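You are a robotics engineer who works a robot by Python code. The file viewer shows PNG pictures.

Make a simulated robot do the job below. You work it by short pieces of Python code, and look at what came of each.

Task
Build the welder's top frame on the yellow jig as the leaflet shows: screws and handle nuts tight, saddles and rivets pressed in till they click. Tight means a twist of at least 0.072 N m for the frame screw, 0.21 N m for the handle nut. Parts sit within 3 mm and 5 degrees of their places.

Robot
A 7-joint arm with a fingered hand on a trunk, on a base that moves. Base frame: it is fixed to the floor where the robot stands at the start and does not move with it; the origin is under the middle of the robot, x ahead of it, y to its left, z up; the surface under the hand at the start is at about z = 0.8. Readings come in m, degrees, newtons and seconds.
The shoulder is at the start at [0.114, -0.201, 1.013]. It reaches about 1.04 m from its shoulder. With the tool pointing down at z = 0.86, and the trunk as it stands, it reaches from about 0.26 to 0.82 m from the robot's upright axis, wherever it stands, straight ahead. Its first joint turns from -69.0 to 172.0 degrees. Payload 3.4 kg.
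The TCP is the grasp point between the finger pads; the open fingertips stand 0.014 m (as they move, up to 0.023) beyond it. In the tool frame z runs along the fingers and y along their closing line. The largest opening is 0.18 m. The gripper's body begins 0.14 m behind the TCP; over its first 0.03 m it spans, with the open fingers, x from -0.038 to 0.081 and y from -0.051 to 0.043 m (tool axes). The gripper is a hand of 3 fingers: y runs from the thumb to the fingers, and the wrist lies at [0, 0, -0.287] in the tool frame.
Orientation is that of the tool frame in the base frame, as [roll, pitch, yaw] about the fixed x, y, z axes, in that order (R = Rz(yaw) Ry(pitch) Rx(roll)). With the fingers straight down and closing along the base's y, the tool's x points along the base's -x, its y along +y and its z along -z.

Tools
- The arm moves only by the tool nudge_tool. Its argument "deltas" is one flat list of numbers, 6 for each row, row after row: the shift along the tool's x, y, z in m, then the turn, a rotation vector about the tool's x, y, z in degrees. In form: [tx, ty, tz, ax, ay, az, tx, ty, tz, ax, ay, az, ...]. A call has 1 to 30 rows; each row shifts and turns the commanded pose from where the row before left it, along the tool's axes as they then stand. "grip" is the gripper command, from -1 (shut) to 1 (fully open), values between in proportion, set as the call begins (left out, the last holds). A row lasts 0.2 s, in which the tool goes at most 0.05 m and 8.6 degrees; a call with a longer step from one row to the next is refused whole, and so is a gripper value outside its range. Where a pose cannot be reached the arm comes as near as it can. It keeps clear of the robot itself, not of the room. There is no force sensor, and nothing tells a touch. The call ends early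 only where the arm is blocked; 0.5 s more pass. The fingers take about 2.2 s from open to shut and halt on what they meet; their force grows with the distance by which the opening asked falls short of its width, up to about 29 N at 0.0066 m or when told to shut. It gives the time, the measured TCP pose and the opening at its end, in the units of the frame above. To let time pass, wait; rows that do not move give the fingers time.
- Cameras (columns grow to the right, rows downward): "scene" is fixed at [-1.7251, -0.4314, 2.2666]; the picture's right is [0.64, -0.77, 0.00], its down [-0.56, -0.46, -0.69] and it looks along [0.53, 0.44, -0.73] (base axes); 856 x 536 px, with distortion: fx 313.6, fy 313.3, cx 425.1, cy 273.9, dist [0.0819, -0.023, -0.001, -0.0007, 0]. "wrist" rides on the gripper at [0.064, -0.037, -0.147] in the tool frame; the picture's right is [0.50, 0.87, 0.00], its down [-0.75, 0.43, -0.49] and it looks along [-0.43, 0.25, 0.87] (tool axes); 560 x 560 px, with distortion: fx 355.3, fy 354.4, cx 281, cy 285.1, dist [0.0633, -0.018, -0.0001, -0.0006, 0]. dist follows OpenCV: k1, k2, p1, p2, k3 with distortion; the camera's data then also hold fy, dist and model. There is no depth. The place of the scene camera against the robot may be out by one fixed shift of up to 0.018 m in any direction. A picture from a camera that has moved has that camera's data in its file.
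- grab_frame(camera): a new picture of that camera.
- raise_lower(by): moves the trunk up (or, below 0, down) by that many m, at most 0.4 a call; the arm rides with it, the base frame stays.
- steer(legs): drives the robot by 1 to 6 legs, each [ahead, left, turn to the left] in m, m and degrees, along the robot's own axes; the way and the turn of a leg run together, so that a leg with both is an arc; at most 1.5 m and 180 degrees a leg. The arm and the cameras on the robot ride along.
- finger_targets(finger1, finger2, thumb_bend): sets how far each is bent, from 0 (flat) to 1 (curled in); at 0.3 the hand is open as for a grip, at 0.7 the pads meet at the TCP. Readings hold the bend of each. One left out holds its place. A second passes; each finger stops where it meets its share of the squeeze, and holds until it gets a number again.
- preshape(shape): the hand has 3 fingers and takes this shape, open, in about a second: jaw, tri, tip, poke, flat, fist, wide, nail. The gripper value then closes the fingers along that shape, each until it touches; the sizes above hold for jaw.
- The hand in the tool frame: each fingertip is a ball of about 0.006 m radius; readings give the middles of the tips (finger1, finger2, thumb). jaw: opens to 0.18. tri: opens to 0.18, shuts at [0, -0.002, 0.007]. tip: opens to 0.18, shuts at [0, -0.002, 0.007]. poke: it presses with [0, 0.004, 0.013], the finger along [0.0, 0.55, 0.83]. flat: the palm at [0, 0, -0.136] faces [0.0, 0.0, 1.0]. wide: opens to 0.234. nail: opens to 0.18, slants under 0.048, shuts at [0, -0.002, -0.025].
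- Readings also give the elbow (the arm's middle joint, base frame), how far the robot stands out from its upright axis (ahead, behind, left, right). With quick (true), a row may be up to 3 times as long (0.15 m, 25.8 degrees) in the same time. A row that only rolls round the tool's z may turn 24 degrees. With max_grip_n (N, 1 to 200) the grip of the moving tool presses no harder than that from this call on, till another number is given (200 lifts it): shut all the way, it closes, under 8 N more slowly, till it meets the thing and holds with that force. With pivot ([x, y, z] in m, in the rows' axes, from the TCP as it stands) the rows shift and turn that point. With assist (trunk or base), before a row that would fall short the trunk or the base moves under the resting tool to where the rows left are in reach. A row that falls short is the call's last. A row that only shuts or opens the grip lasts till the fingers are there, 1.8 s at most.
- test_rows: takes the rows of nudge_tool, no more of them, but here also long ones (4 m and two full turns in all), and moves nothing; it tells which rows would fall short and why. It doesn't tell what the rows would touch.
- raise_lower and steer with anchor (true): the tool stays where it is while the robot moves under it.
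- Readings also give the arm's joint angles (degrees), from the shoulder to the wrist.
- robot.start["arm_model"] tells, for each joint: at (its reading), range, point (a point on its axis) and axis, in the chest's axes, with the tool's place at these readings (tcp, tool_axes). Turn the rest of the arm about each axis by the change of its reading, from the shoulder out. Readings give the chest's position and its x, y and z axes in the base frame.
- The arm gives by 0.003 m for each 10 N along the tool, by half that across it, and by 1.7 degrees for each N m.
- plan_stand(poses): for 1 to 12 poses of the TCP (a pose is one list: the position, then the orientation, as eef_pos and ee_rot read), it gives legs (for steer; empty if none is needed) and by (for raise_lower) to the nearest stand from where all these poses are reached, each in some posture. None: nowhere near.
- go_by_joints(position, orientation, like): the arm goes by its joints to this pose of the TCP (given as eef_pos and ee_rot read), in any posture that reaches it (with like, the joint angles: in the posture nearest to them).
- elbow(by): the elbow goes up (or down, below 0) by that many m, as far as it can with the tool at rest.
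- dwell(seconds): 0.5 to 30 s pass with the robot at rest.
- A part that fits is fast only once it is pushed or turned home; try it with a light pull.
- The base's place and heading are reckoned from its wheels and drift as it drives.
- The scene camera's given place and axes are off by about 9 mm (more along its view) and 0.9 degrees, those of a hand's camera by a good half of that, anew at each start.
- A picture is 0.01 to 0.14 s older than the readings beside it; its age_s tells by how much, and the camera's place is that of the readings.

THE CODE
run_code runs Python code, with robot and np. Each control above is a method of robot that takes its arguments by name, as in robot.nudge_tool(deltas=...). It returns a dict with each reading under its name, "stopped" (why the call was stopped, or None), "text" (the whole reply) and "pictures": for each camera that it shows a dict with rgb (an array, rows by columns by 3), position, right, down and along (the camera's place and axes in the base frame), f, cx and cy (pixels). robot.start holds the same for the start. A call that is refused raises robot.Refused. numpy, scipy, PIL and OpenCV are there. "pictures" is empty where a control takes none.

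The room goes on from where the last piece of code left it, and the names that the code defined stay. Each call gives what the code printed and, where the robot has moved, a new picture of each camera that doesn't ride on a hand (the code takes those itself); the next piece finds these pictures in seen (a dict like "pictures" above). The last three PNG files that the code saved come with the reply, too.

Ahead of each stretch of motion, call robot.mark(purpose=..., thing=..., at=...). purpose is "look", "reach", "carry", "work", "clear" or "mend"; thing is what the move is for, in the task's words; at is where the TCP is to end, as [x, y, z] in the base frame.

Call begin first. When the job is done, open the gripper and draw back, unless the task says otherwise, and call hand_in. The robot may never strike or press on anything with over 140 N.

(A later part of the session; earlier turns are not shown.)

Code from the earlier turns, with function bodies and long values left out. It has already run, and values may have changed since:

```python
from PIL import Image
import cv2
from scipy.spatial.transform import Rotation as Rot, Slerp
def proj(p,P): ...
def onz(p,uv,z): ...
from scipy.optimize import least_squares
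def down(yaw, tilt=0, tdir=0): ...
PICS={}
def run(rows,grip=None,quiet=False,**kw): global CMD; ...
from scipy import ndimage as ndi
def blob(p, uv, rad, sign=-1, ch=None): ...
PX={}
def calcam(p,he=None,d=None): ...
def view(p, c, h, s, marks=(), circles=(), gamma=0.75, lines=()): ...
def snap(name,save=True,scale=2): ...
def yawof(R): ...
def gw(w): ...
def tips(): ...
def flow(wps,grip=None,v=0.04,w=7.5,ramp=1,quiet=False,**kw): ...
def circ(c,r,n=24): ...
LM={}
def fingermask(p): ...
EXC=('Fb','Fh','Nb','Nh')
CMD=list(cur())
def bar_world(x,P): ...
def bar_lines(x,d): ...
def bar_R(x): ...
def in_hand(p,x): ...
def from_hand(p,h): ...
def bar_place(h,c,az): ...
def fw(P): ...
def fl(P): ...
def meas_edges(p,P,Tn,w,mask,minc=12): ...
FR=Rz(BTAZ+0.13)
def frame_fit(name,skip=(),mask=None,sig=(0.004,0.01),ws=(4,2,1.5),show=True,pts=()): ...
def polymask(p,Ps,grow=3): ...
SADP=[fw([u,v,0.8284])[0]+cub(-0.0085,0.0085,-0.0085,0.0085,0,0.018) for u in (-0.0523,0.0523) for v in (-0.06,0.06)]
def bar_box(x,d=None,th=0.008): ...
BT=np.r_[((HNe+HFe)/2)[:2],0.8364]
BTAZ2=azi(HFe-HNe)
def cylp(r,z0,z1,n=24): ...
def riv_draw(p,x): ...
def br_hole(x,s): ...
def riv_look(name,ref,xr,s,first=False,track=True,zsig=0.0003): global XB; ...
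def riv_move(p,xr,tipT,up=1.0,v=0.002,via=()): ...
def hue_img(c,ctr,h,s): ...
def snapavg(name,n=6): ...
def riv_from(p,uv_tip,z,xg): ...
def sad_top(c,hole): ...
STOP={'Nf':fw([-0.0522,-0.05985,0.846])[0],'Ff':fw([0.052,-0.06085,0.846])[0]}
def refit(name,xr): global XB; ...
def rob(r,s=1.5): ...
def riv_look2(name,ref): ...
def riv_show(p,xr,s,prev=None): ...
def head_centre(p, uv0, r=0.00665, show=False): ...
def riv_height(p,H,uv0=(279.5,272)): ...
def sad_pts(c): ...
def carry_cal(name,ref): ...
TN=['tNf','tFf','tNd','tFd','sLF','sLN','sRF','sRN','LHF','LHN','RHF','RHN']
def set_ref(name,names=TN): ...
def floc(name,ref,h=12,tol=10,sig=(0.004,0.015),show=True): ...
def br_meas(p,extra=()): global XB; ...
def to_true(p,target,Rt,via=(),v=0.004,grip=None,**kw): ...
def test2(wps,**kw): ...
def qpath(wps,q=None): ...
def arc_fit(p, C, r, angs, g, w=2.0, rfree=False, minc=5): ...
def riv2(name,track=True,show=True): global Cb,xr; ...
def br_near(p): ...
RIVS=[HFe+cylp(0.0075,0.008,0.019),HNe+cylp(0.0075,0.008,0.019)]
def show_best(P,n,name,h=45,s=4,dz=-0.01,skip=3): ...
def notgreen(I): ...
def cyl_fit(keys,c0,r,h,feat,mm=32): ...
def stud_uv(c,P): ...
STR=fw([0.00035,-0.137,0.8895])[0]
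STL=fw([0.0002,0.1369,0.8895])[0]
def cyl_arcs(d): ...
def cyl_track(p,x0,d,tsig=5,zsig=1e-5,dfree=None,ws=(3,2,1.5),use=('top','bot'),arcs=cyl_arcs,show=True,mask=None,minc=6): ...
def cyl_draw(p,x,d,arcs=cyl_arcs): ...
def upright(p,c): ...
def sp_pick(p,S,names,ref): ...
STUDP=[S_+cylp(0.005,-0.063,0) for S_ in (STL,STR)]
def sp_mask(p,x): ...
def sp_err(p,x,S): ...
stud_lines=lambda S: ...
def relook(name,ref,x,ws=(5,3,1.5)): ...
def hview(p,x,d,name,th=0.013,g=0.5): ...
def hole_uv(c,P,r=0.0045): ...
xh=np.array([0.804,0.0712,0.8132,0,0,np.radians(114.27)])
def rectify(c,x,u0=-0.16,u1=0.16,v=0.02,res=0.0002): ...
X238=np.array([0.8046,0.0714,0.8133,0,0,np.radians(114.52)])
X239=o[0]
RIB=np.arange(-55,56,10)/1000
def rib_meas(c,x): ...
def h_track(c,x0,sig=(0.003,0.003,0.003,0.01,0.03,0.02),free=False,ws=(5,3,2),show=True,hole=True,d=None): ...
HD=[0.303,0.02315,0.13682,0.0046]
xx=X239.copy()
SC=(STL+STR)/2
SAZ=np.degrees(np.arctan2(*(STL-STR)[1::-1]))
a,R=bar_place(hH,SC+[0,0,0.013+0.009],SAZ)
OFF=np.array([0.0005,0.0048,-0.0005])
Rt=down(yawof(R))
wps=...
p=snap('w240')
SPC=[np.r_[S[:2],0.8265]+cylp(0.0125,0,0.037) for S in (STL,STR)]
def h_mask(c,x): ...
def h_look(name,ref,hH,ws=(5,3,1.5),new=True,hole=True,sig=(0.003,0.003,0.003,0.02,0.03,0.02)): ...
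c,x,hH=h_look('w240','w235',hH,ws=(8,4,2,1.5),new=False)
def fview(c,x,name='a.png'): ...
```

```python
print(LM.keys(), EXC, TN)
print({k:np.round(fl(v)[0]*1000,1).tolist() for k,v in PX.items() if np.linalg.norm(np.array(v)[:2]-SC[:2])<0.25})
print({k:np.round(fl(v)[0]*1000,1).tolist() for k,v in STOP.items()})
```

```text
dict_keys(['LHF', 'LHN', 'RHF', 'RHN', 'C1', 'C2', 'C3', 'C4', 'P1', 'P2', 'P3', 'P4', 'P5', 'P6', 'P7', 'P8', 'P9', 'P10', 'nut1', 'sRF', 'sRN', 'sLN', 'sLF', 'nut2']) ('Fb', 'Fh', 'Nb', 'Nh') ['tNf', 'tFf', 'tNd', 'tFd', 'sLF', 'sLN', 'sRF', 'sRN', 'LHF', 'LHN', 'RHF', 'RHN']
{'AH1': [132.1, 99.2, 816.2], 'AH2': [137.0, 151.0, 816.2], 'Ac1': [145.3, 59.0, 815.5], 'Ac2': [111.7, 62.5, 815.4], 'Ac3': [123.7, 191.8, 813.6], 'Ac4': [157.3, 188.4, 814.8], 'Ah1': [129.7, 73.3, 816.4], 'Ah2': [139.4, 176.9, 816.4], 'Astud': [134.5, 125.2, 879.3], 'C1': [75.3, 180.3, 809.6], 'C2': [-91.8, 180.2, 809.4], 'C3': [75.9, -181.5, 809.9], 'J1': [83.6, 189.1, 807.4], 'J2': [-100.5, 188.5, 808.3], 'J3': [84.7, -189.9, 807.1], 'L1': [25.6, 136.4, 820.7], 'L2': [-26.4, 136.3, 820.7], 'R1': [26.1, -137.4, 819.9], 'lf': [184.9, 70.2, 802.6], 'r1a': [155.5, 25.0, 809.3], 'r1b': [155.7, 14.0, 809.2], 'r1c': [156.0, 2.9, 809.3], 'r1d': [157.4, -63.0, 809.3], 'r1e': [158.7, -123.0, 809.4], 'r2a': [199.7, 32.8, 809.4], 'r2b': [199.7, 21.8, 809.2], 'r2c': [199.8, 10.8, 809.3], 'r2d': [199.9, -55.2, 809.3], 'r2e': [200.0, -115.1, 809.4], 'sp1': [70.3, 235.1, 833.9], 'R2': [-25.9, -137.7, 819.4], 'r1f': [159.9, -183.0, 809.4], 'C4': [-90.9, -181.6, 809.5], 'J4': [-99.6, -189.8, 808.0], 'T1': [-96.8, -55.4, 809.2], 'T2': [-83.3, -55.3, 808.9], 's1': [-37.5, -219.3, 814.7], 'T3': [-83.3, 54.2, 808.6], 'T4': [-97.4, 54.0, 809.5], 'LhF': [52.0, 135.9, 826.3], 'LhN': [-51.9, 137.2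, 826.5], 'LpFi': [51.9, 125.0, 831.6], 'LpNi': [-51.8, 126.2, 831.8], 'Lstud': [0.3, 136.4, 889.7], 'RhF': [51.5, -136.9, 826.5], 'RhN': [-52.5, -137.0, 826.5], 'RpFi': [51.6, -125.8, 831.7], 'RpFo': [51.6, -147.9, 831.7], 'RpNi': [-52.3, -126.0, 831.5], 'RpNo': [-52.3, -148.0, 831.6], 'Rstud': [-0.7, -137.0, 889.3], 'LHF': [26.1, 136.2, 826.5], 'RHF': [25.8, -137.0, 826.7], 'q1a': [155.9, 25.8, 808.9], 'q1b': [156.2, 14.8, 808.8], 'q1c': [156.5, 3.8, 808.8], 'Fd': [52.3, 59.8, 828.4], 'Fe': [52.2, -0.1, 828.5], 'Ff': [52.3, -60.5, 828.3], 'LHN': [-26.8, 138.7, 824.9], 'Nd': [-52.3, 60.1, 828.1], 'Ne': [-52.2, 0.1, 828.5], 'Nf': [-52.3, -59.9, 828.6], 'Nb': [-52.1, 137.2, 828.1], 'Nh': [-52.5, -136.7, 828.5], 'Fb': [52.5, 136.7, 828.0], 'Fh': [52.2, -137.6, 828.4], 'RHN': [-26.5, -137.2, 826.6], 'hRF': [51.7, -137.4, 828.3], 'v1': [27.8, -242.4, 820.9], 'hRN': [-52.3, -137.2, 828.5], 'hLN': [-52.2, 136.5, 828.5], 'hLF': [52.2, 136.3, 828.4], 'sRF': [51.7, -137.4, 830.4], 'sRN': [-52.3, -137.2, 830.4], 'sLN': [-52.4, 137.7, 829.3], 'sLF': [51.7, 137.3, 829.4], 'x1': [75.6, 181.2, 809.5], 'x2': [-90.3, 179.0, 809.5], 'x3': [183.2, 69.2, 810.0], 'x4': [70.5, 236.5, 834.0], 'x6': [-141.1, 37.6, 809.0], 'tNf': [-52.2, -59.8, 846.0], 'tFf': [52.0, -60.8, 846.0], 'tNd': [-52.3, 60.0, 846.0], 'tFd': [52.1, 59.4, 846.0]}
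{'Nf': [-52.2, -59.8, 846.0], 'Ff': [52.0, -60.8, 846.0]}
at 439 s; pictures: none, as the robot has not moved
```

```python
def first_edge(c,Pin,Pout,Pe):
    # edge between inside (Pin) and outside, along the image line through Pe
    im=c['rgb'].astype(float);u=proj(c,Pe);n=proj(c,Pout)-proj(c,Pin);n/=np.linalg.norm(n,axis=1)[:,None]
    t=np.arange(-7,6.01,0.2);S=u[:,None]+t[None,:,None]*n[:,None];v=np.stack([ndi.map_coordinates(im[...,k],[S[...,1],S[...,0]],order=3,mode='nearest') for k in range(3)],-1)
    out=[];ok=[]
    for i in range(len(u)):
        if not(8<u[i,0]<551 and 8<u[i,1]<551): out.append(u[i]);ok.append(False);continue
        ref=np.median(v[i,:10],0);dv=np.linalg.norm(v[i]-ref,axis=1);k=np.where(dv>14)[0]
        if not len(k) or k[0]<10 or k[0]>len(t)-12: out.append(u[i]);ok.append(False);continue
        k=k[0];seg=dv[k:k+11];pl=seg.max();flat=dv[min(k+14,len(t)-1)]
        j=k-5+np.where(dv[k-5:k+11]>pl/2)[0][0];f=(pl/2-dv[j-1])/(dv[j]-dv[j-1]);out.append(u[i]+(t[j-1]+0.2*f)*n[i]);ok.append(abs(flat-pl)<0.3*pl)
    return np.array(out),np.array(ok)
def h_track(c,x0,sig=(0.003,0.003,0.003,0.01,0.03,0.02),free=False,ws=(5,3,2),show=True,hole=True,d=None,dbg=False):
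    d0=np.array(HD if d is None else d,float);x=np.array(x0,float);d=d0.copy()
    for w in ws:
        L,W,hs,hr=d
        t=np.r_[np.linspace(-0.11,-0.06,30),np.linspace(0.06,0.147,30)];Pe=np.c_[t,0*t+W/2,0*t];Pw=bar_world(x,Pe);Rw=bar_R(x)
        u=proj(c,Pw);tt=proj(c,Pw+Rw[:,0]*0.001)-u;ne=np.c_[tt[:,1],-tt[:,0]];ne/=np.linalg.norm(ne,axis=1)[:,None]
        ee,ok=first_edge(c,Pw-Rw[:,1]*0.001,Pw+Rw[:,1]*0.001,Pw);ie=np.where(ok)[0];ee=ee[ok];ne=ne[ok]
        ur=proj(c,bar_world(x,np.c_[rib_meas(c,x),0*RIB,0*RIB]));tr=proj(c,bar_world(x,np.c_[RIB,0*RIB+0.001,0*RIB]))-proj(c,bar_world(x,np.c_[RIB,0*RIB,0*RIB]));nr=np.c_[tr[:,1],-tr[:,0]];nr/=np.linalg.norm(nr,axis=1)[:,None]
        if hole: uh,rr=hole_uv(c,bar_world(x,np.array([[hs,0,0]]))[0],hr)
        def f(y,parts=False):
            xx=y[:6];W_,hs_=(y[6],y[7]) if free else (W,hs)
            a=((proj(c,bar_world(xx,np.c_[t[ie],0*t[ie]+W_/2,0*t[ie]]))-ee)*ne).sum(1)
            b=((proj(c,bar_world(xx,np.c_[RIB,0*RIB,0*RIB]))-ur)*nr).sum(1)
            h=(proj(c,bar_world(xx,np.array([[hs_,0,0]])))[0]-uh) if hole else np.zeros(2)
            if parts: return a,b,h
            return np.r_[a/0.3,b/0.2,h/0.1,(xx-x0)/np.array(sig)]
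        s=least_squares(f,np.r_[x,W,hs] if free else x,x_scale=0.001,loss='soft_l1',f_scale=1.2);x=s.x[:6]
        if free: d[1],d[2]=s.x[6:]
    a,b,h=f(s.x,True)
    if dbg: print(np.round(t[ie]*1000).astype(int).tolist(),np.round(a,1).tolist(),np.round(b,1).tolist())
    if show: print('  handle',x[:3],'roll %.2f pitch %.2f az %.2f'%tuple(np.degrees(x[3:])),'n',len(a),'rms %.2f %.2f'%(a.std(),b.std()),np.round(h,2),np.round(d*1000,2) if free else '')
    return x
for n,x_ in (('w236',xh),('w237',xh),('w238',X238)):
    c_=calcam(PICS[n]);h_track(c_,x_,sig=(0.003,0.003,0.003,1e-4,0.003,0.02),free=True)
c9=calcam(PICS['w239']);xx=X239.copy();xx[3]=0;x9=h_track(c9,xx,sig=(0.003,0.003,0.003,0.01,0.03,0.02),dbg=True);h9=in_hand(c9,x9);print(h9[0])
x=h_track(c,from_hand(c,h9),dbg=True);print(in_hand(c,x)[0])
fview(c,x)
```

```text
handle [0.8035 0.0716 0.813 ] roll 0.00 pitch -0.02 az 114.28 n 60 rms 0.18 0.14 [-0. -0.] [303.    23.32 136.55   4.6 ]
  handle [0.8032 0.0725 0.8123] roll 0.00 pitch 0.09 az 114.29 n 57 rms 0.19 0.16 [-0. -0.] [303.    23.29 136.86   4.6 ]
  handle [0.8039 0.0725 0.8124] roll 0.00 pitch 0.03 az 114.53 n 60 rms 0.13 0.23 [-0. -0.] [303.    23.31 136.78   4.6 ]
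[-110, -108, -107, -105, -103, -101, -100, -98, -96, -94, -93, -91, -89, -88, -86, -84, -82, -81, -79, -77, -76, -74, -72, -70, -69, -67, -65, -63, -62, -60, 60, 63, 66, 69, 72, 75, 78, 81, 84, 87, 90, 93, 96, 99, 102, 105, 108, 111, 114, 117, 120, 123, 126, 129, 132, 135, 138] [-0.0, 0.0, -0.0, -0.0, 0.1, 0.1, -0.0, 0.0, 0.1, -0.0, 0.1, -0.1, -0.0, -0.0, -0.1, 0.0, 0.0, -0.1, -0.0, 0.0, 0.1, -0.1, 0.0, 0.0, -0.0, -0.0, -0.1, 0.1, 0.1, 0.0, -0.0, -0.2, -0.2, -0.1, 0.0, -0.1, -0.1, 0.1, 0.0, -0.0, -0.0, -0.2, 0.0, 0.2, 0.0, -0.0, 0.4, 0.1, -0.1, -0.1, -0.1, -0.3, -0.2, -0.0, 0.2, -0.1, -9.9] [-0.0, 0.2, -0.2, 0.2, 0.0, -0.1, -0.1, -0.1, 0.1, -0.2, -0.0, 0.2]
  handle [0.7995 0.0695 0.8534] roll 0.39 pitch 0.29 az 114.64 n 57 rms 1.30 0.13 [0.15 0.09] 
[ 0.0017 -0.0064  0.0023]
[-110, -107, -105, -103, -100, -96, -94, -93, -91, -89, -88, -86, -84, -82, -81, -79, -77, -76, -74, -72, -70, -69, -67, -65, -63, -62, -60, 60, 63, 66, 69, 72, 75, 78, 81, 84, 87, 90, 93, 96, 99, 102, 105, 108, 111, 114, 117, 120, 123, 126, 129, 132, 135, 138, 141, 144, 147] [0.0, -0.1, -0.3, -0.2, -0.6, 0.1, 0.1, 0.1, 0.1, 0.0, 0.1, -0.1, 0.0, -0.0, 0.1, 0.1, 0.1, 0.1, -0.0, 0.0, 0.1, -0.0, 0.0, 0.0, -0.0, 0.0, -0.0, -0.1, 0.0, -0.0, 0.1, -0.0, 0.1, 0.0, 0.1, -0.0, 0.0, -0.1, -0.1, -0.0, 0.0, -0.1, -0.1, 0.0, -0.0, -0.0, 0.1, -0.1, 0.1, -0.0, -0.1, 0.1, 0.0, 0.0, 0.0, -0.0, 0.0] [0.1, 0.2, -0.4, -0.4, 0.1, -0.3, 0.2, 0.4, 0.2, -0.0, -0.2, -0.0]
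  handle [0.4827 0.1425 0.9116] roll 0.81 pitch 0.65 az 96.67 n 57 rms 0.11 0.24 [-0.01 -0.  ] 
[ 0.0019 -0.0066  0.002 ]
at 439 s; pictures: a.png
```

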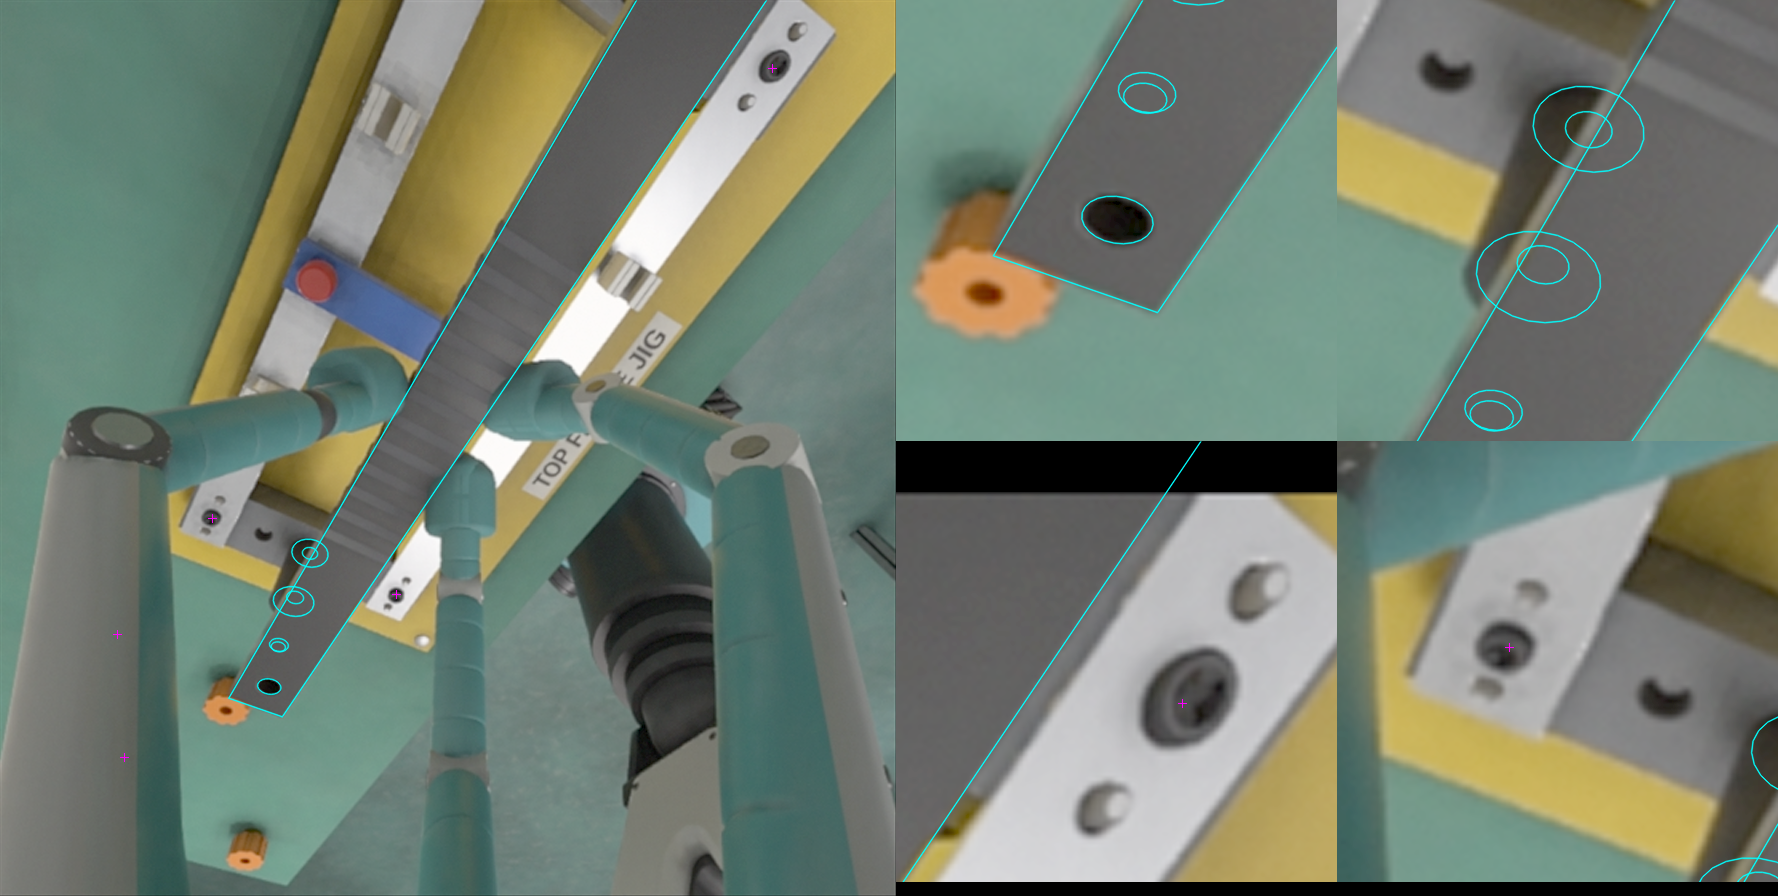

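```python
HD[1]=0.0233
SCR={'sRN':fw([-0.0523,-0.137,0.8302]),'sLN':fw([-0.0523,0.1369,0.8302]),'sLF':fw([0.0521,0.1369,0.8302]),'sRF':fw([0.0521,-0.137,0.8302])}
SCR={k:np.array(v).ravel() for k,v in SCR.items()}
def scr_pts(c,m):
    out=[]
    for k,P in SCR.items():
        u=proj(c,P)[0];ring=proj(c,circ(P,0.007))
        if not all(3<a<556 and 3<b<556 and not m[int(b),int(a)] for a,b in ring): continue
        rp=np.sqrt(abs(cv2.contourArea(proj(c,circ(P,0.005)).astype(np.float32)))/np.pi);uv,rr=blob(c,u,rp,-1)
        if np.linalg.norm(uv-u)<6 and 0.7<rr/rp<1.35: out.append((P,uv,2.0))
    return out
def h_look(name,ref,hH,ws=(5,3,1.5),new=True,hole=True,sig=(0.003,0.003,0.003,0.01,0.03,0.02),dbg=False):
    if new: snap(name,False)
    c=carry_cal(name,ref);x=h_track(c,from_hand(c,hH),sig=sig,show=False,hole=hole);h=in_hand(c,x)
    m=polymask(c,[bar_box(x,HD,0.0135)],1)|ndi.binary_erosion(fingermask(c),iterations=2)
    pts=sad_pts(c)+scr_pts(c,m)
    c=frame_fit(name,skip=('Ne','Fe'),mask=h_mask(c,x),ws=ws,pts=pts)
    print('  pts',[(np.round(fl(P)[0][:2]*1000).tolist(),np.round((onz(c,uv,P[2])[0]-P)@FR*1000,2)[:2].tolist()) for P,uv,w in pts])
    x=h_track(c,from_hand(c,h),sig=sig,hole=hole,dbg=dbg);h=in_hand(c,x)
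    e=[(bar_world(x,np.array([[s*HD[2],0,-0.013]]))[0]-S)@FR for s,S in ((1,STL),(-1,STR))]
    print('  in hand',np.round(h[0]*1000,2),'hole bottoms - stud tops (u,v,z) L',np.round(e[0]*1000,2),'R',np.round(e[1]*1000,2))
    return c,x,h
c,x,hH=h_look('w240','w240',in_hand(c,x),ws=(4,2,1.5),new=False)
print(fl(STL)*1000,fl(STR)*1000)
for n,r_ in (('LHF',0.004),('C2',0.003)):
    u,rr=blob(c,proj(c,PX[n])[0],4,-1 if n=='LHF' else 1);print(n,(onz(c,u,PX[n][2])[0]-PX[n])@FR*1000)
u,rr=blob(c,proj(c,fw([0.0522,0,0.846]))[0],11,1,[1,-0.5,-0.5]);print('rivet',fl(onz(c,u,0.8455)[0])*1000)
fview(c,x)
```

```text
frame w240 [-1.2   2.76  0.12  0.21 -0.3  -0.07] true-cmd [-1.4  3.7 -1. ] No:39/0.33 Ni:20/0.17 Fi:36/0.73 Fo:24/0.12 LHF:16/0.14 Lb:7/0.09 Lo:5/0.15
  pts [([-52.0, -60.0], [-0.01, 0.57]), ([52.0, -61.0], [-0.26, -0.0]), ([-52.0, -137.0], [-0.04, -0.27]), ([-52.0, 137.0], [0.53, 0.41]), ([52.0, 137.0], [0.08, -0.01])]
  handle [0.4821 0.1425 0.911 ] roll 0.12 pitch 0.53 az 96.64 n 57 rms 0.11 0.24 [-0.05 -0.04] 
  in hand [ 1.92 -6.69  1.99] hole bottoms - stud tops (u,v,z) L [-2.   -1.35  7.25] R [-1.87 -1.07  9.8 ]
[[  0.2 136.9 889.5]] [[   0.35 -137.    889.5 ]]
LHF [-0.2206  1.6131  0.    ]
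C2 [-0.2119  0.3955  0.    ]
rivet [[ 51.8485  -1.687  845.5   ]]
at 439 s; pictures: a.png
```

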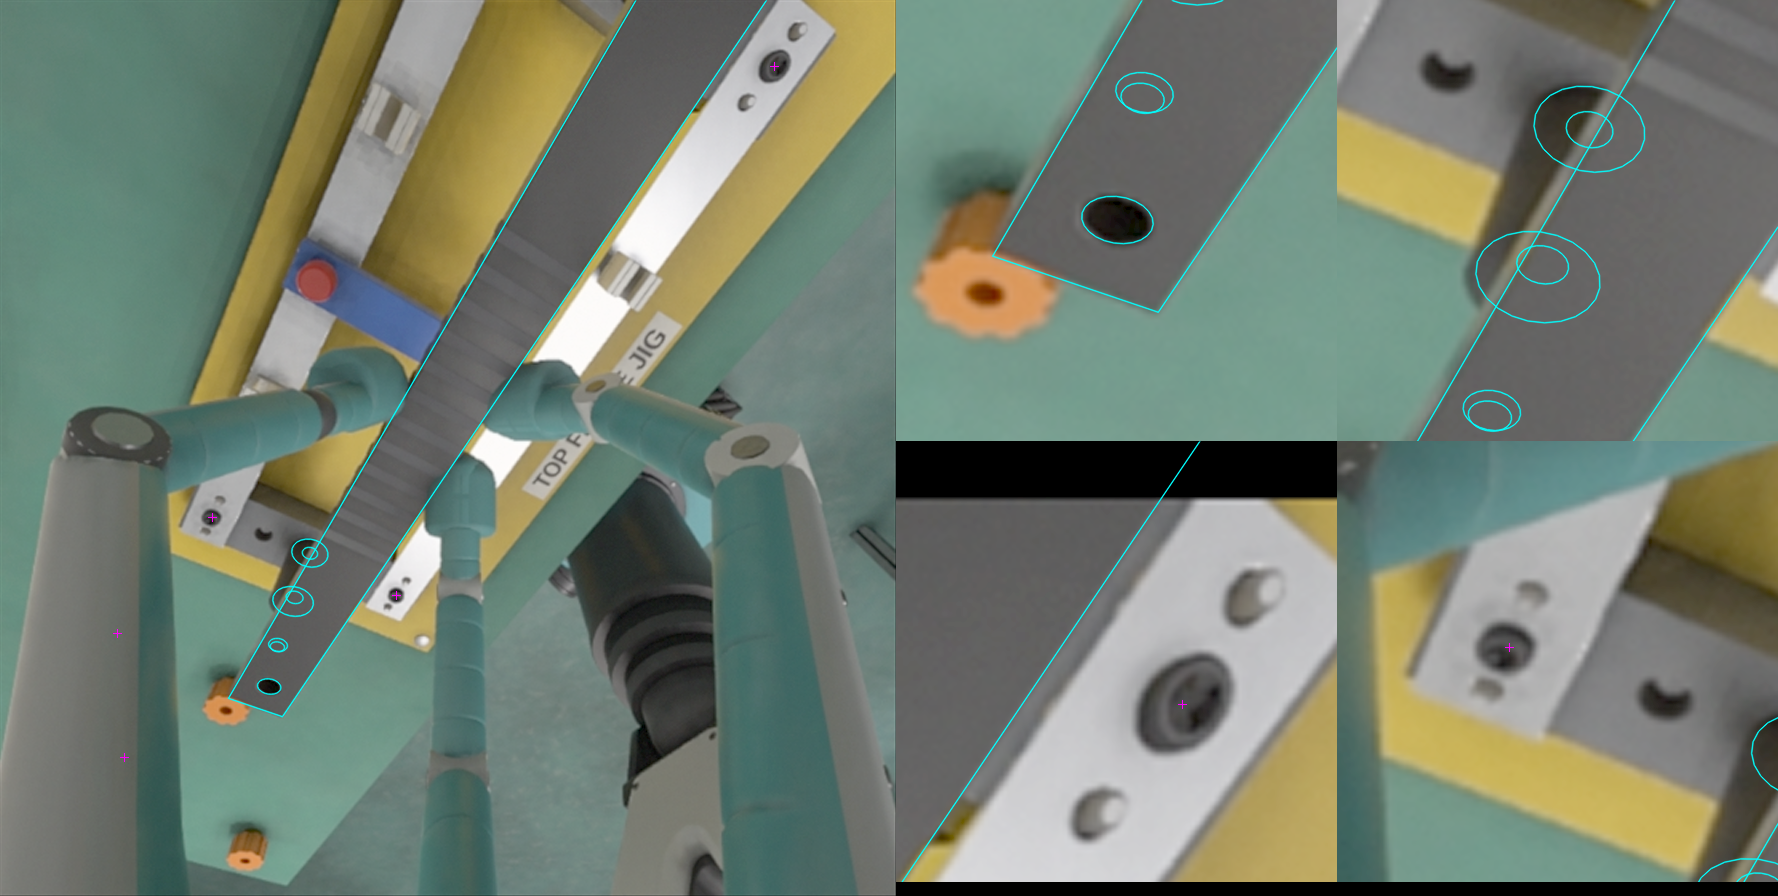

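```python
flow([(CMD[0]+OFF+FR@np.array([0.0017,0.0012,-0.005]),CMD[1],0.003)],ramp=0,quiet=True)
c,x,hH=h_look('w241','w240',hH,ws=(4,2,1.5));fview(c,x);tips()
```

```text
w241 pose [0.4773 0.1432 0.9083] yaw 96.55 tilt [ 0.03 -0.1 ] | meas-cmd [-1.   1.8 -0.7] [-0.1  -0.03 -0.03]
  frame w241 [-0.29  1.81 -0.22  0.22 -0.31 -0.21] true-cmd [-1.3  3.6 -0.9] No:39/0.30 Ni:45/0.09 Fi:37/0.64 Fo:22/0.09 LHF:18/0.14 Lb:7/0.20 Lo:5/0.06
  pts [([-52.0, -60.0], [0.03, 0.57]), ([52.0, -61.0], [-0.28, -0.01]), ([-52.0, -137.0], [-0.05, -0.27]), ([-52.0, 137.0], [0.52, 0.45])]
  handle [0.4838 0.1438 0.9058] roll 0.07 pitch 0.28 az 96.49 n 60 rms 0.12 0.19 [-0.03 -0.  ] 
  in hand [ 1.91 -6.59  2.26] hole bottoms - stud tops (u,v,z) L [ 0.15 -0.23  2.68] R [-0.45  0.04  4.01]
   tips [[11.6, 9.9, 4.6], [-11.1, 10.1, 5.2], [0.1, -22.0, 6.6]] bend [0.66, 0.67, 0.62] w 0.031
at 440 s; pictures: scene, a.png
```

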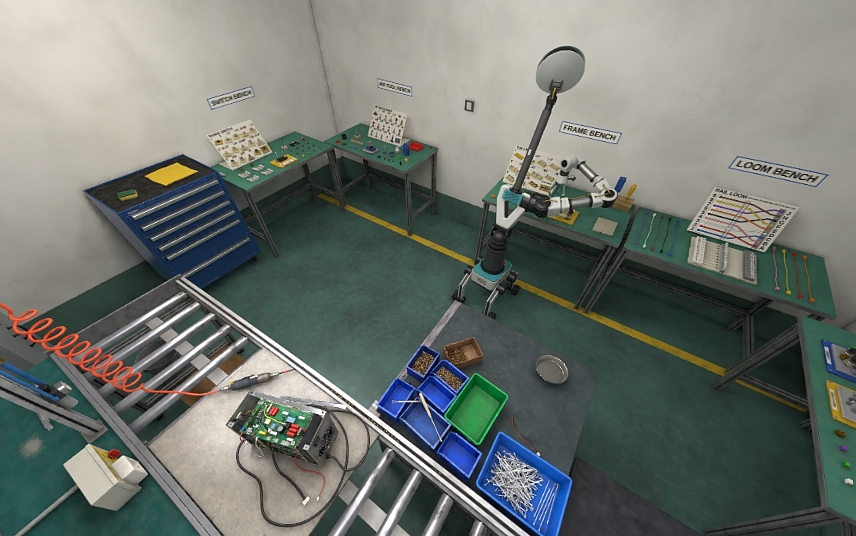

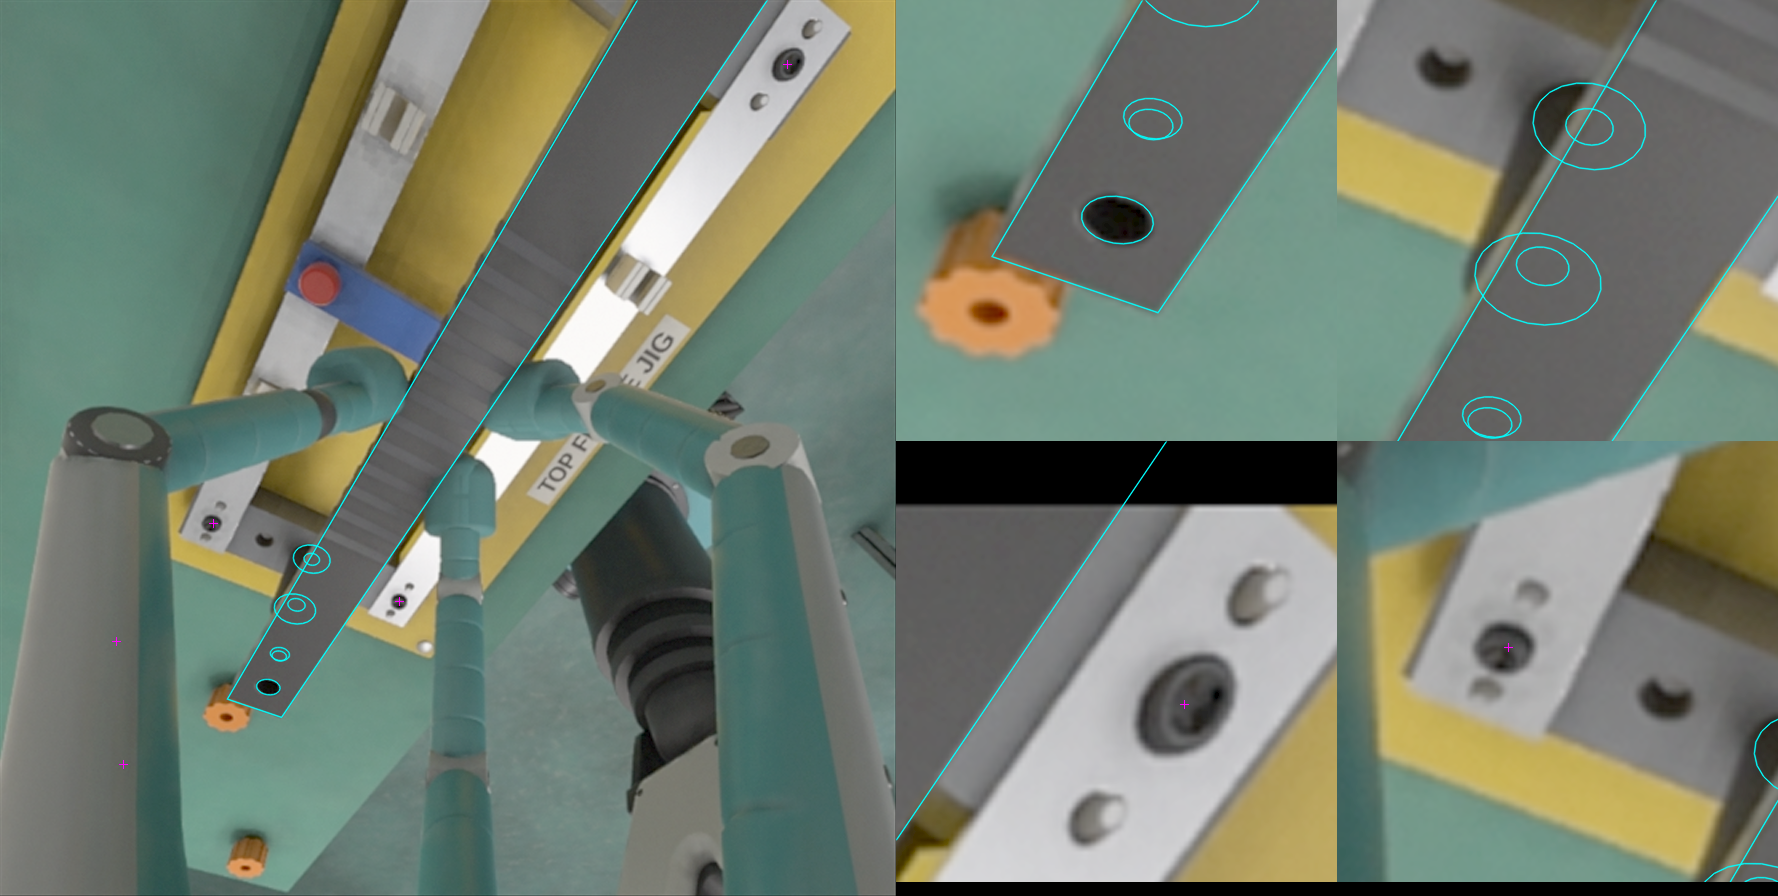

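```python
flow([(CMD[0]+OFF+np.array([0,0,-0.008]),CMD[1],0.002)],ramp=0,quiet=True)
c,x,hH=h_look('w242','w241',hH,ws=(4,2,1.5));fview(c,x);tips()
```

```text
w242 pose [0.4783 0.1431 0.9008] yaw 96.50 tilt [0.07 0.07] | meas-cmd [ 0.1  1.7 -0.2] [ 0.07 -0.07 -0.09]
  frame w242 [-1.2   1.27 -0.11  0.04 -0.19 -0.16] true-cmd [-1.1  3.  -0.3] No:38/0.28 Ni:47/0.11 Fi:33/0.61 Fo:25/0.15 LHF:18/0.27 Lb:6/0.17 Lo:5/0.05
  pts [([-52.0, -60.0], [0.04, 0.56]), ([52.0, -61.0], [-0.26, -0.01]), ([-52.0, -137.0], [-0.04, -0.27]), ([-52.0, 137.0], [0.58, 0.43])]
  handle [0.4839 0.1432 0.8982] roll -0.35 pitch 0.33 az 96.40 n 59 rms 0.11 0.16 [-0.06 -0.05] 
  in hand [ 1.96 -6.59  2.58] hole bottoms - stud tops (u,v,z) L [ 0.52 -0.86 -5.11] R [-0.48 -0.59 -3.55]
   tips [[10.9, 9.1, 5.2], [-11.0, 8.9, 5.4], [-0.1, -20.2, 5.7]] bend [0.67, 0.67, 0.63] w 0.029
at 441 s; pictures: scene, a.png
```

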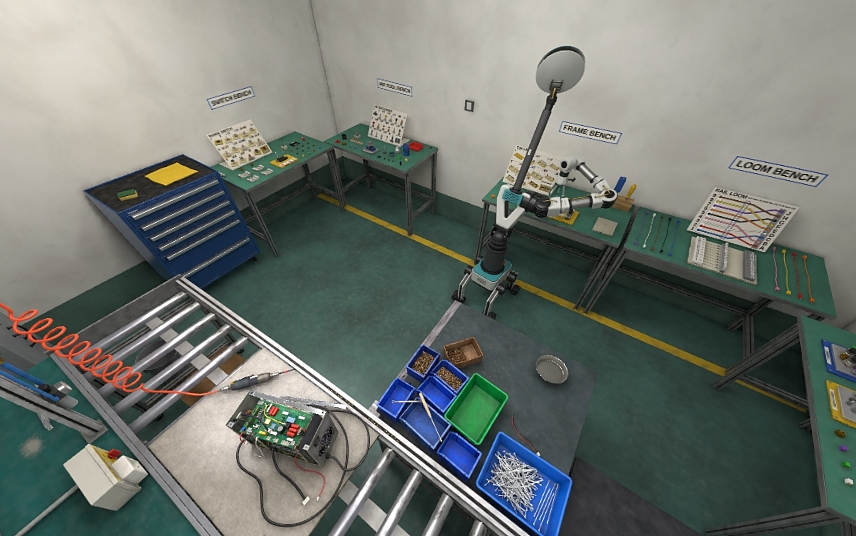

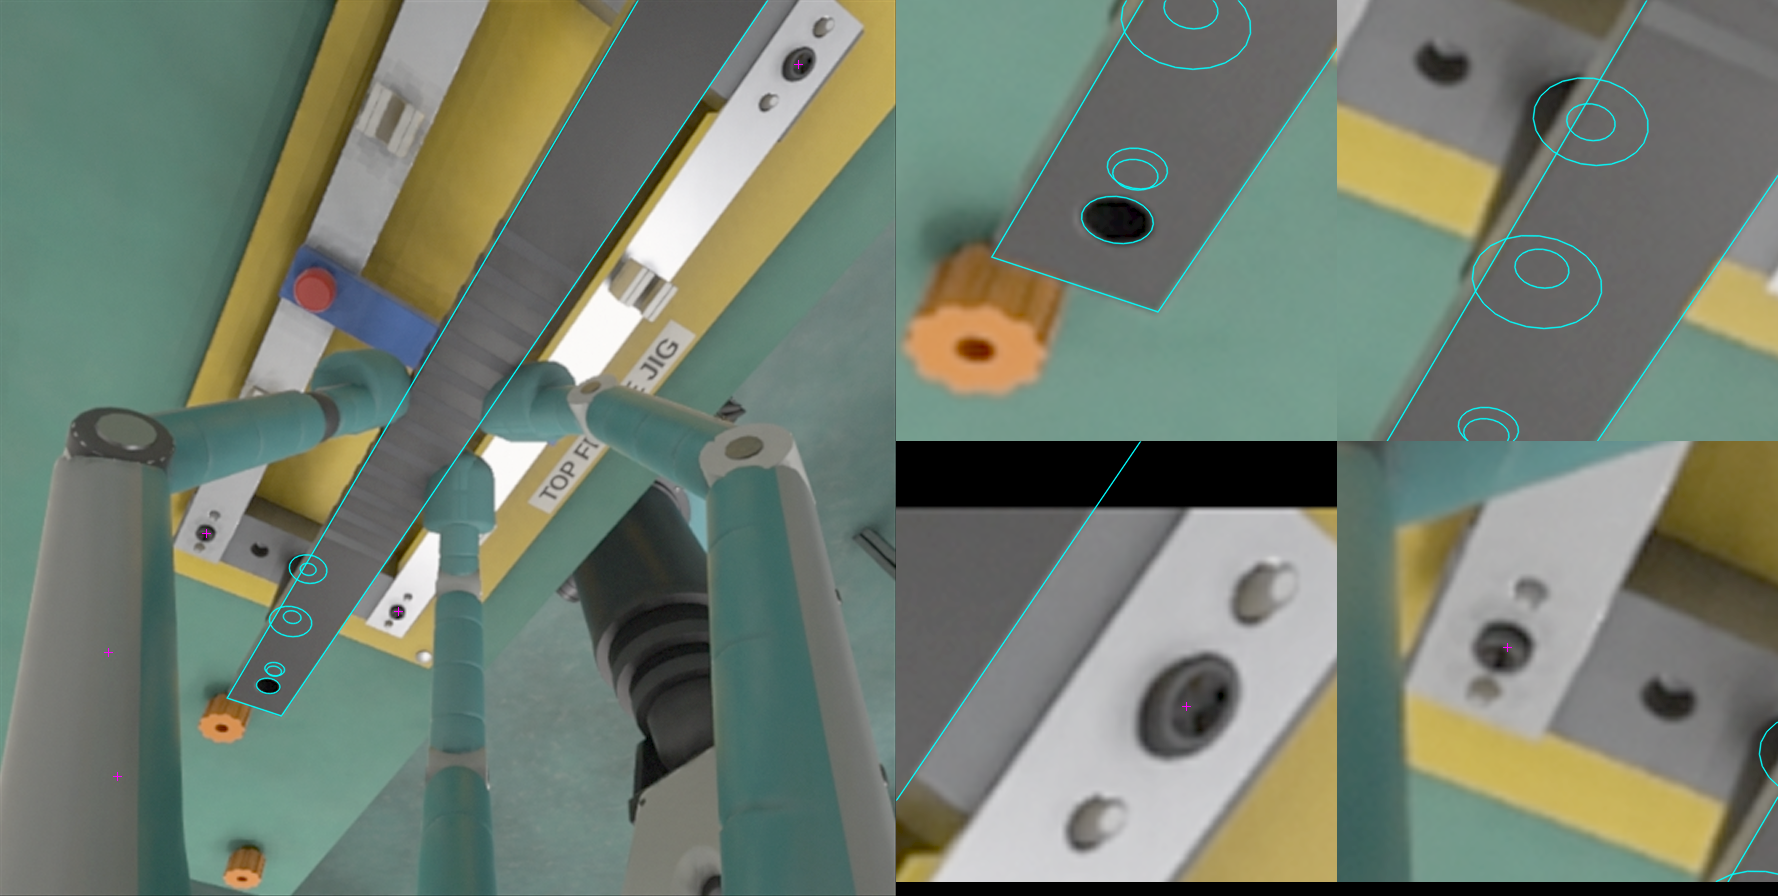

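```python
flow([(CMD[0]+OFF+FR@np.array([0,0.0004,-0.0225]),CMD[1],0.004)],ramp=1,quiet=True)
c,x,hH=h_look('w243','w242',hH,ws=(4,2,1.5),hole=False);fview(c,x);tips()
```

```text
w243 pose [0.4765 0.1421 0.8795] yaw 96.42 tilt [ 0.15 -0.15] | meas-cmd [-1.7  0.3  1.1] [-0.15 -0.15 -0.16]
  frame w243 [-0.6   2.8   0.37 -0.17 -1.    0.11] true-cmd [-2.3  3.1  1.4] No:40/0.13 Ni:43/0.10 Fi:38/0.55 Fo:21/0.55 LHF:20/0.45 Lb:8/0.64 Lo:7/0.35
  pts [([-52.0, -60.0], [-0.3, -0.06]), ([-52.0, 137.0], [0.5, 0.5])]
  handle [0.483  0.1436 0.8779] roll -1.18 pitch 0.80 az 96.68 n 59 rms 0.17 0.18 [0. 0.] 
  in hand [ 2.17 -6.89  2.12] hole bottoms - stud tops (u,v,z) L [ -0.77  -0.5  -26.48] R [ -0.47  -0.22 -22.64]
   tips [[10.9, 9.1, 5.2], [-10.1, 9.4, 5.2], [-0.3, -20.4, 5.0]] bend [0.67, 0.68, 0.63] w 0.0295
at 443 s; pictures: scene, a.png
```

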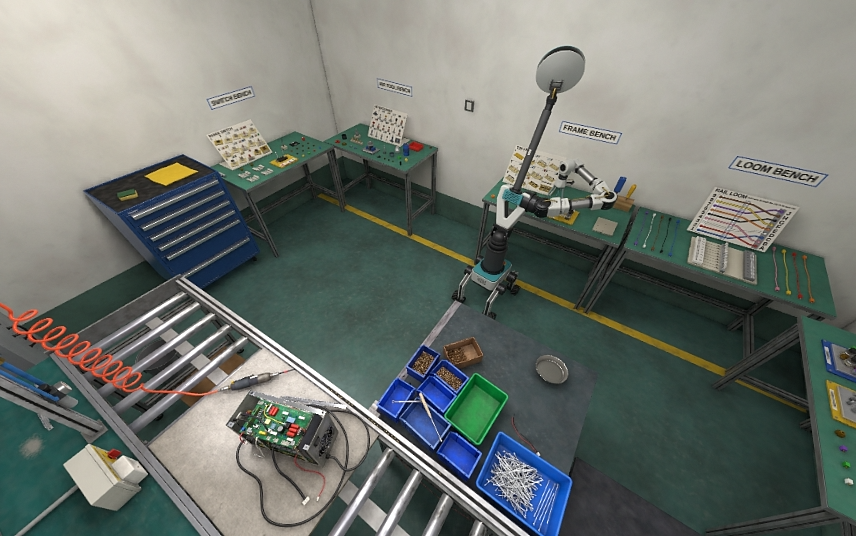

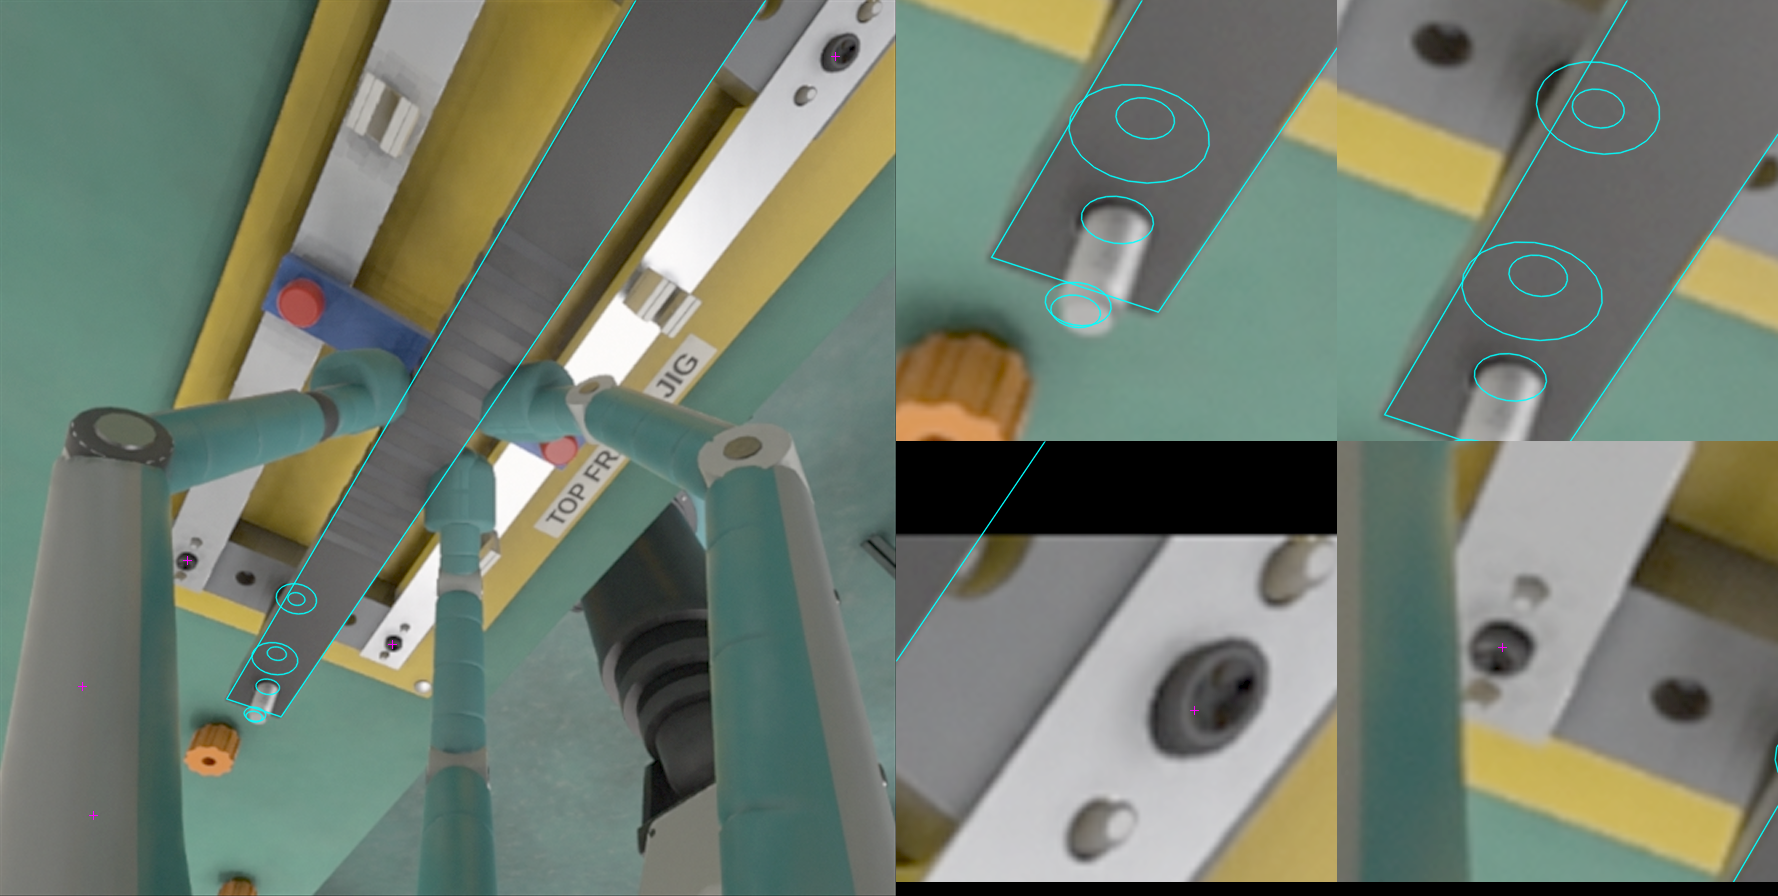

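```python
c=carry_cal('w243','w242');x=from_hand(c,hH)
m=polymask(c,[bar_box(x,HD,0.0135)],1)|ndi.binary_erosion(fingermask(c),iterations=2)
pts=sad_pts(c)+scr_pts(c,m)
for k in ('sRN','sLF'):
    P=SCR[k];u=proj(c,P)[0];rp=np.sqrt(abs(cv2.contourArea(proj(c,circ(P,0.005)).astype(np.float32)))/np.pi);uv,rr=blob(c,u,rp,-1);print(k,uv-u,rr/rp)
    if not any(q[0] is P for q in pts): pts.append((P,uv,2.0))
c=frame_fit('w243',skip=('Ne','Fe'),mask=h_mask(c,x),ws=(4,2,1.5),pts=pts)
print('  pts',[(np.round(fl(P)[0][:2]*1000).tolist(),np.round((onz(c,uv,P[2])[0]-P)@FR*1000,2)[:2].tolist()) for P,uv,w in pts])
x=h_track(c,from_hand(c,hH),hole=False);hH=in_hand(c,x)
print([np.round((bar_world(x,np.array([[s*HD[2],0,-0.013]]))[0]-S)@FR*1000,2) for s,S in ((1,STL),(-1,STR))],c['pose'][0])
fview(c,x)
```

```text
sRN [ 7.278  -2.5917] 0.9850604790854932
sLF [ 2.5557 -1.2557] 1.015121084511309
  frame w243 [-1.13  2.64 -0.82  0.3  -1.18 -0.09] true-cmd [-2.8  3.   0.2] No:38/0.65 Ni:43/0.07 Fi:36/1.26 Fo:21/0.62 LHF:20/0.28 LHN:4/0.11 Lb:8/0.56 Lo:7/0.10
  pts [([-52.0, -60.0], [-0.1, 0.18]), ([-52.0, 137.0], [0.73, 0.65]), ([-52.0, -137.0], [-0.06, -0.15]), ([52.0, 137.0], [-0.2, 0.24])]
  handle [0.4825 0.1434 0.8768] roll -1.40 pitch 0.36 az 96.48 n 59 rms 0.17 0.19 [0. 0.] 
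[array([ -0.79,  -0.5 , -26.57]), array([ -1.43,  -0.24, -24.87])] [0.4754 0.1448 0.8787]
at 443 s; pictures: a.png
```

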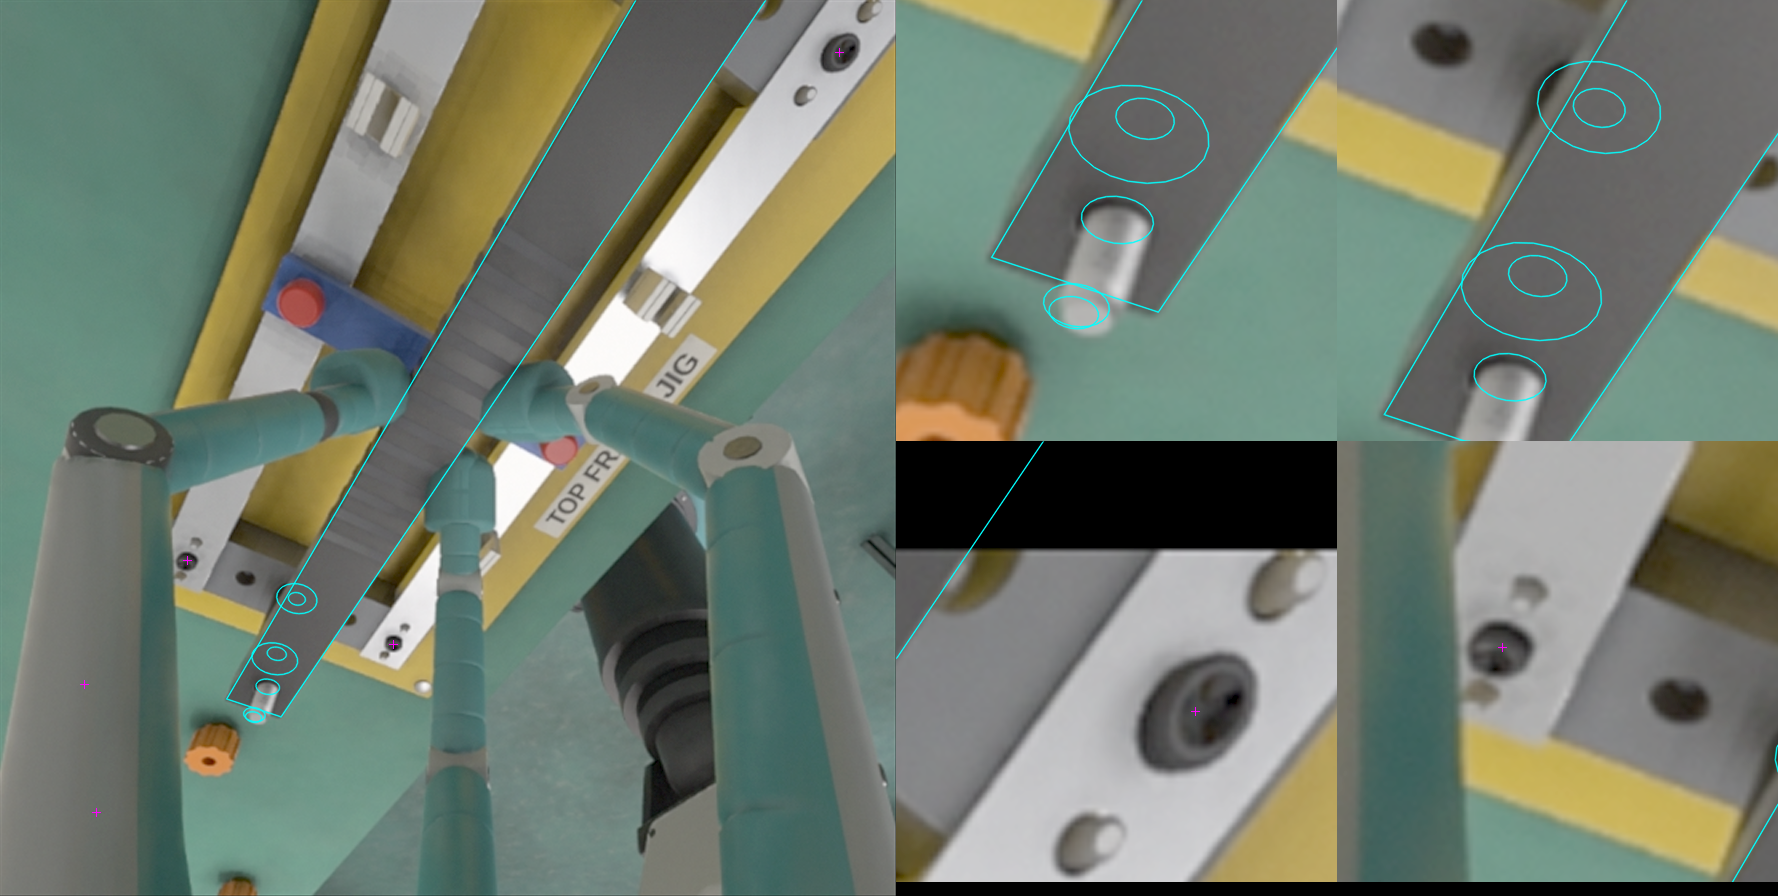

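```python
flow([(CMD[0]+OFF+FR@np.array([0.0010,0.0002,-0.0015]),CMD[1],0.002)],ramp=0,quiet=True)
robot.mark(purpose='clear',thing='handle',at=[float(v) for v in CMD[0]+OFF+[0,0,0.04]])
run([[0]*6],grip=gw(0.048),quiet=True);tips()
snap('w244',False)
def h_look2(name,ref,x,ws=(6,3,1.5),hole=False,scr=('sRN','sLF','sLN','sRF')):
    c=carry_cal(name,ref);pts=sad_pts(c);m=polymask(c,[bar_box(x,HD,0.0135)],1)|ndi.binary_erosion(fingermask(c),iterations=4)
    for k in scr:
        P=SCR[k];u=proj(c,P)[0]
        if not(10<u[0]<550 and 10<u[1]<550) or m[int(u[1]),int(u[0])]: continue
        rp=np.sqrt(abs(cv2.contourArea(proj(c,circ(P,0.005)).astype(np.float32)))/np.pi);uv,rr=blob(c,u,rp,-1)
        if 0.85<rr/rp<1.2: pts.append((P,uv,2.0))
    c=frame_fit(name,skip=('Ne','Fe'),mask=h_mask(c,x),ws=ws,pts=pts)
    print('  pts',[(np.round(fl(P)[0][:2]*1000).tolist(),np.round((onz(c,uv,P[2])[0]-P)@FR*1000,2)[:2].tolist()) for P,uv,w in pts])
    return c
XS=np.r_[SC[:2],0.8753,0,0,np.radians(SAZ)]
c=h_look2('w244','w242',XS)
x=h_track(c,XS,hole=False,sig=(0.003,0.003,0.003,0.003,0.03,0.02))
print([np.round((bar_world(x,np.array([[s*HD[2],0,-0.013]]))[0]-S)@FR*1000,2) for s,S in ((1,STL),(-1,STR))],c['pose'][0])
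fview(c,x)
```

```text
tips [[26.9, 15.2, 7.1], [-27.6, 16.3, 7.2], [0.5, -29.5, 6.8]] bend [0.59, 0.59, 0.6] w 0.0484
w244 pose [0.4775 0.1429 0.8761] yaw 96.42 tilt [0.15 0.02] | meas-cmd [-1.7  0.8 -0.9] [ 0.02 -0.15 -0.16]
  frame w244 [-1.22  2.31 -1.21  0.24 -1.11 -0.14] true-cmd [-2.9  3.1 -2.1] No:31/0.27 Ni:39/0.46 Fi:12/1.58 Fo:8/1.50 LHF:20/1.04 LHN:6/0.59 Lb:8/1.32 Lo:7/1.01
  pts [([-52.0, -60.0], [-0.34, 0.04]), ([52.0, -61.0], [1.16, -0.55]), ([-52.0, -137.0], [-0.34, 0.27]), ([52.0, 137.0], [-0.86, 0.54]), ([-52.0, 137.0], [0.53, -0.22])]
  handle [0.482  0.1432 0.8757] roll 0.00 pitch -0.23 az 96.29 n 58 rms 0.17 0.21 [0. 0.] 
[array([ -1.22,  -0.52, -26.26]), array([ -2.77,  -0.26, -27.36])] [0.4763 0.1452 0.8749]
at 445 s; pictures: scene, a.png
```

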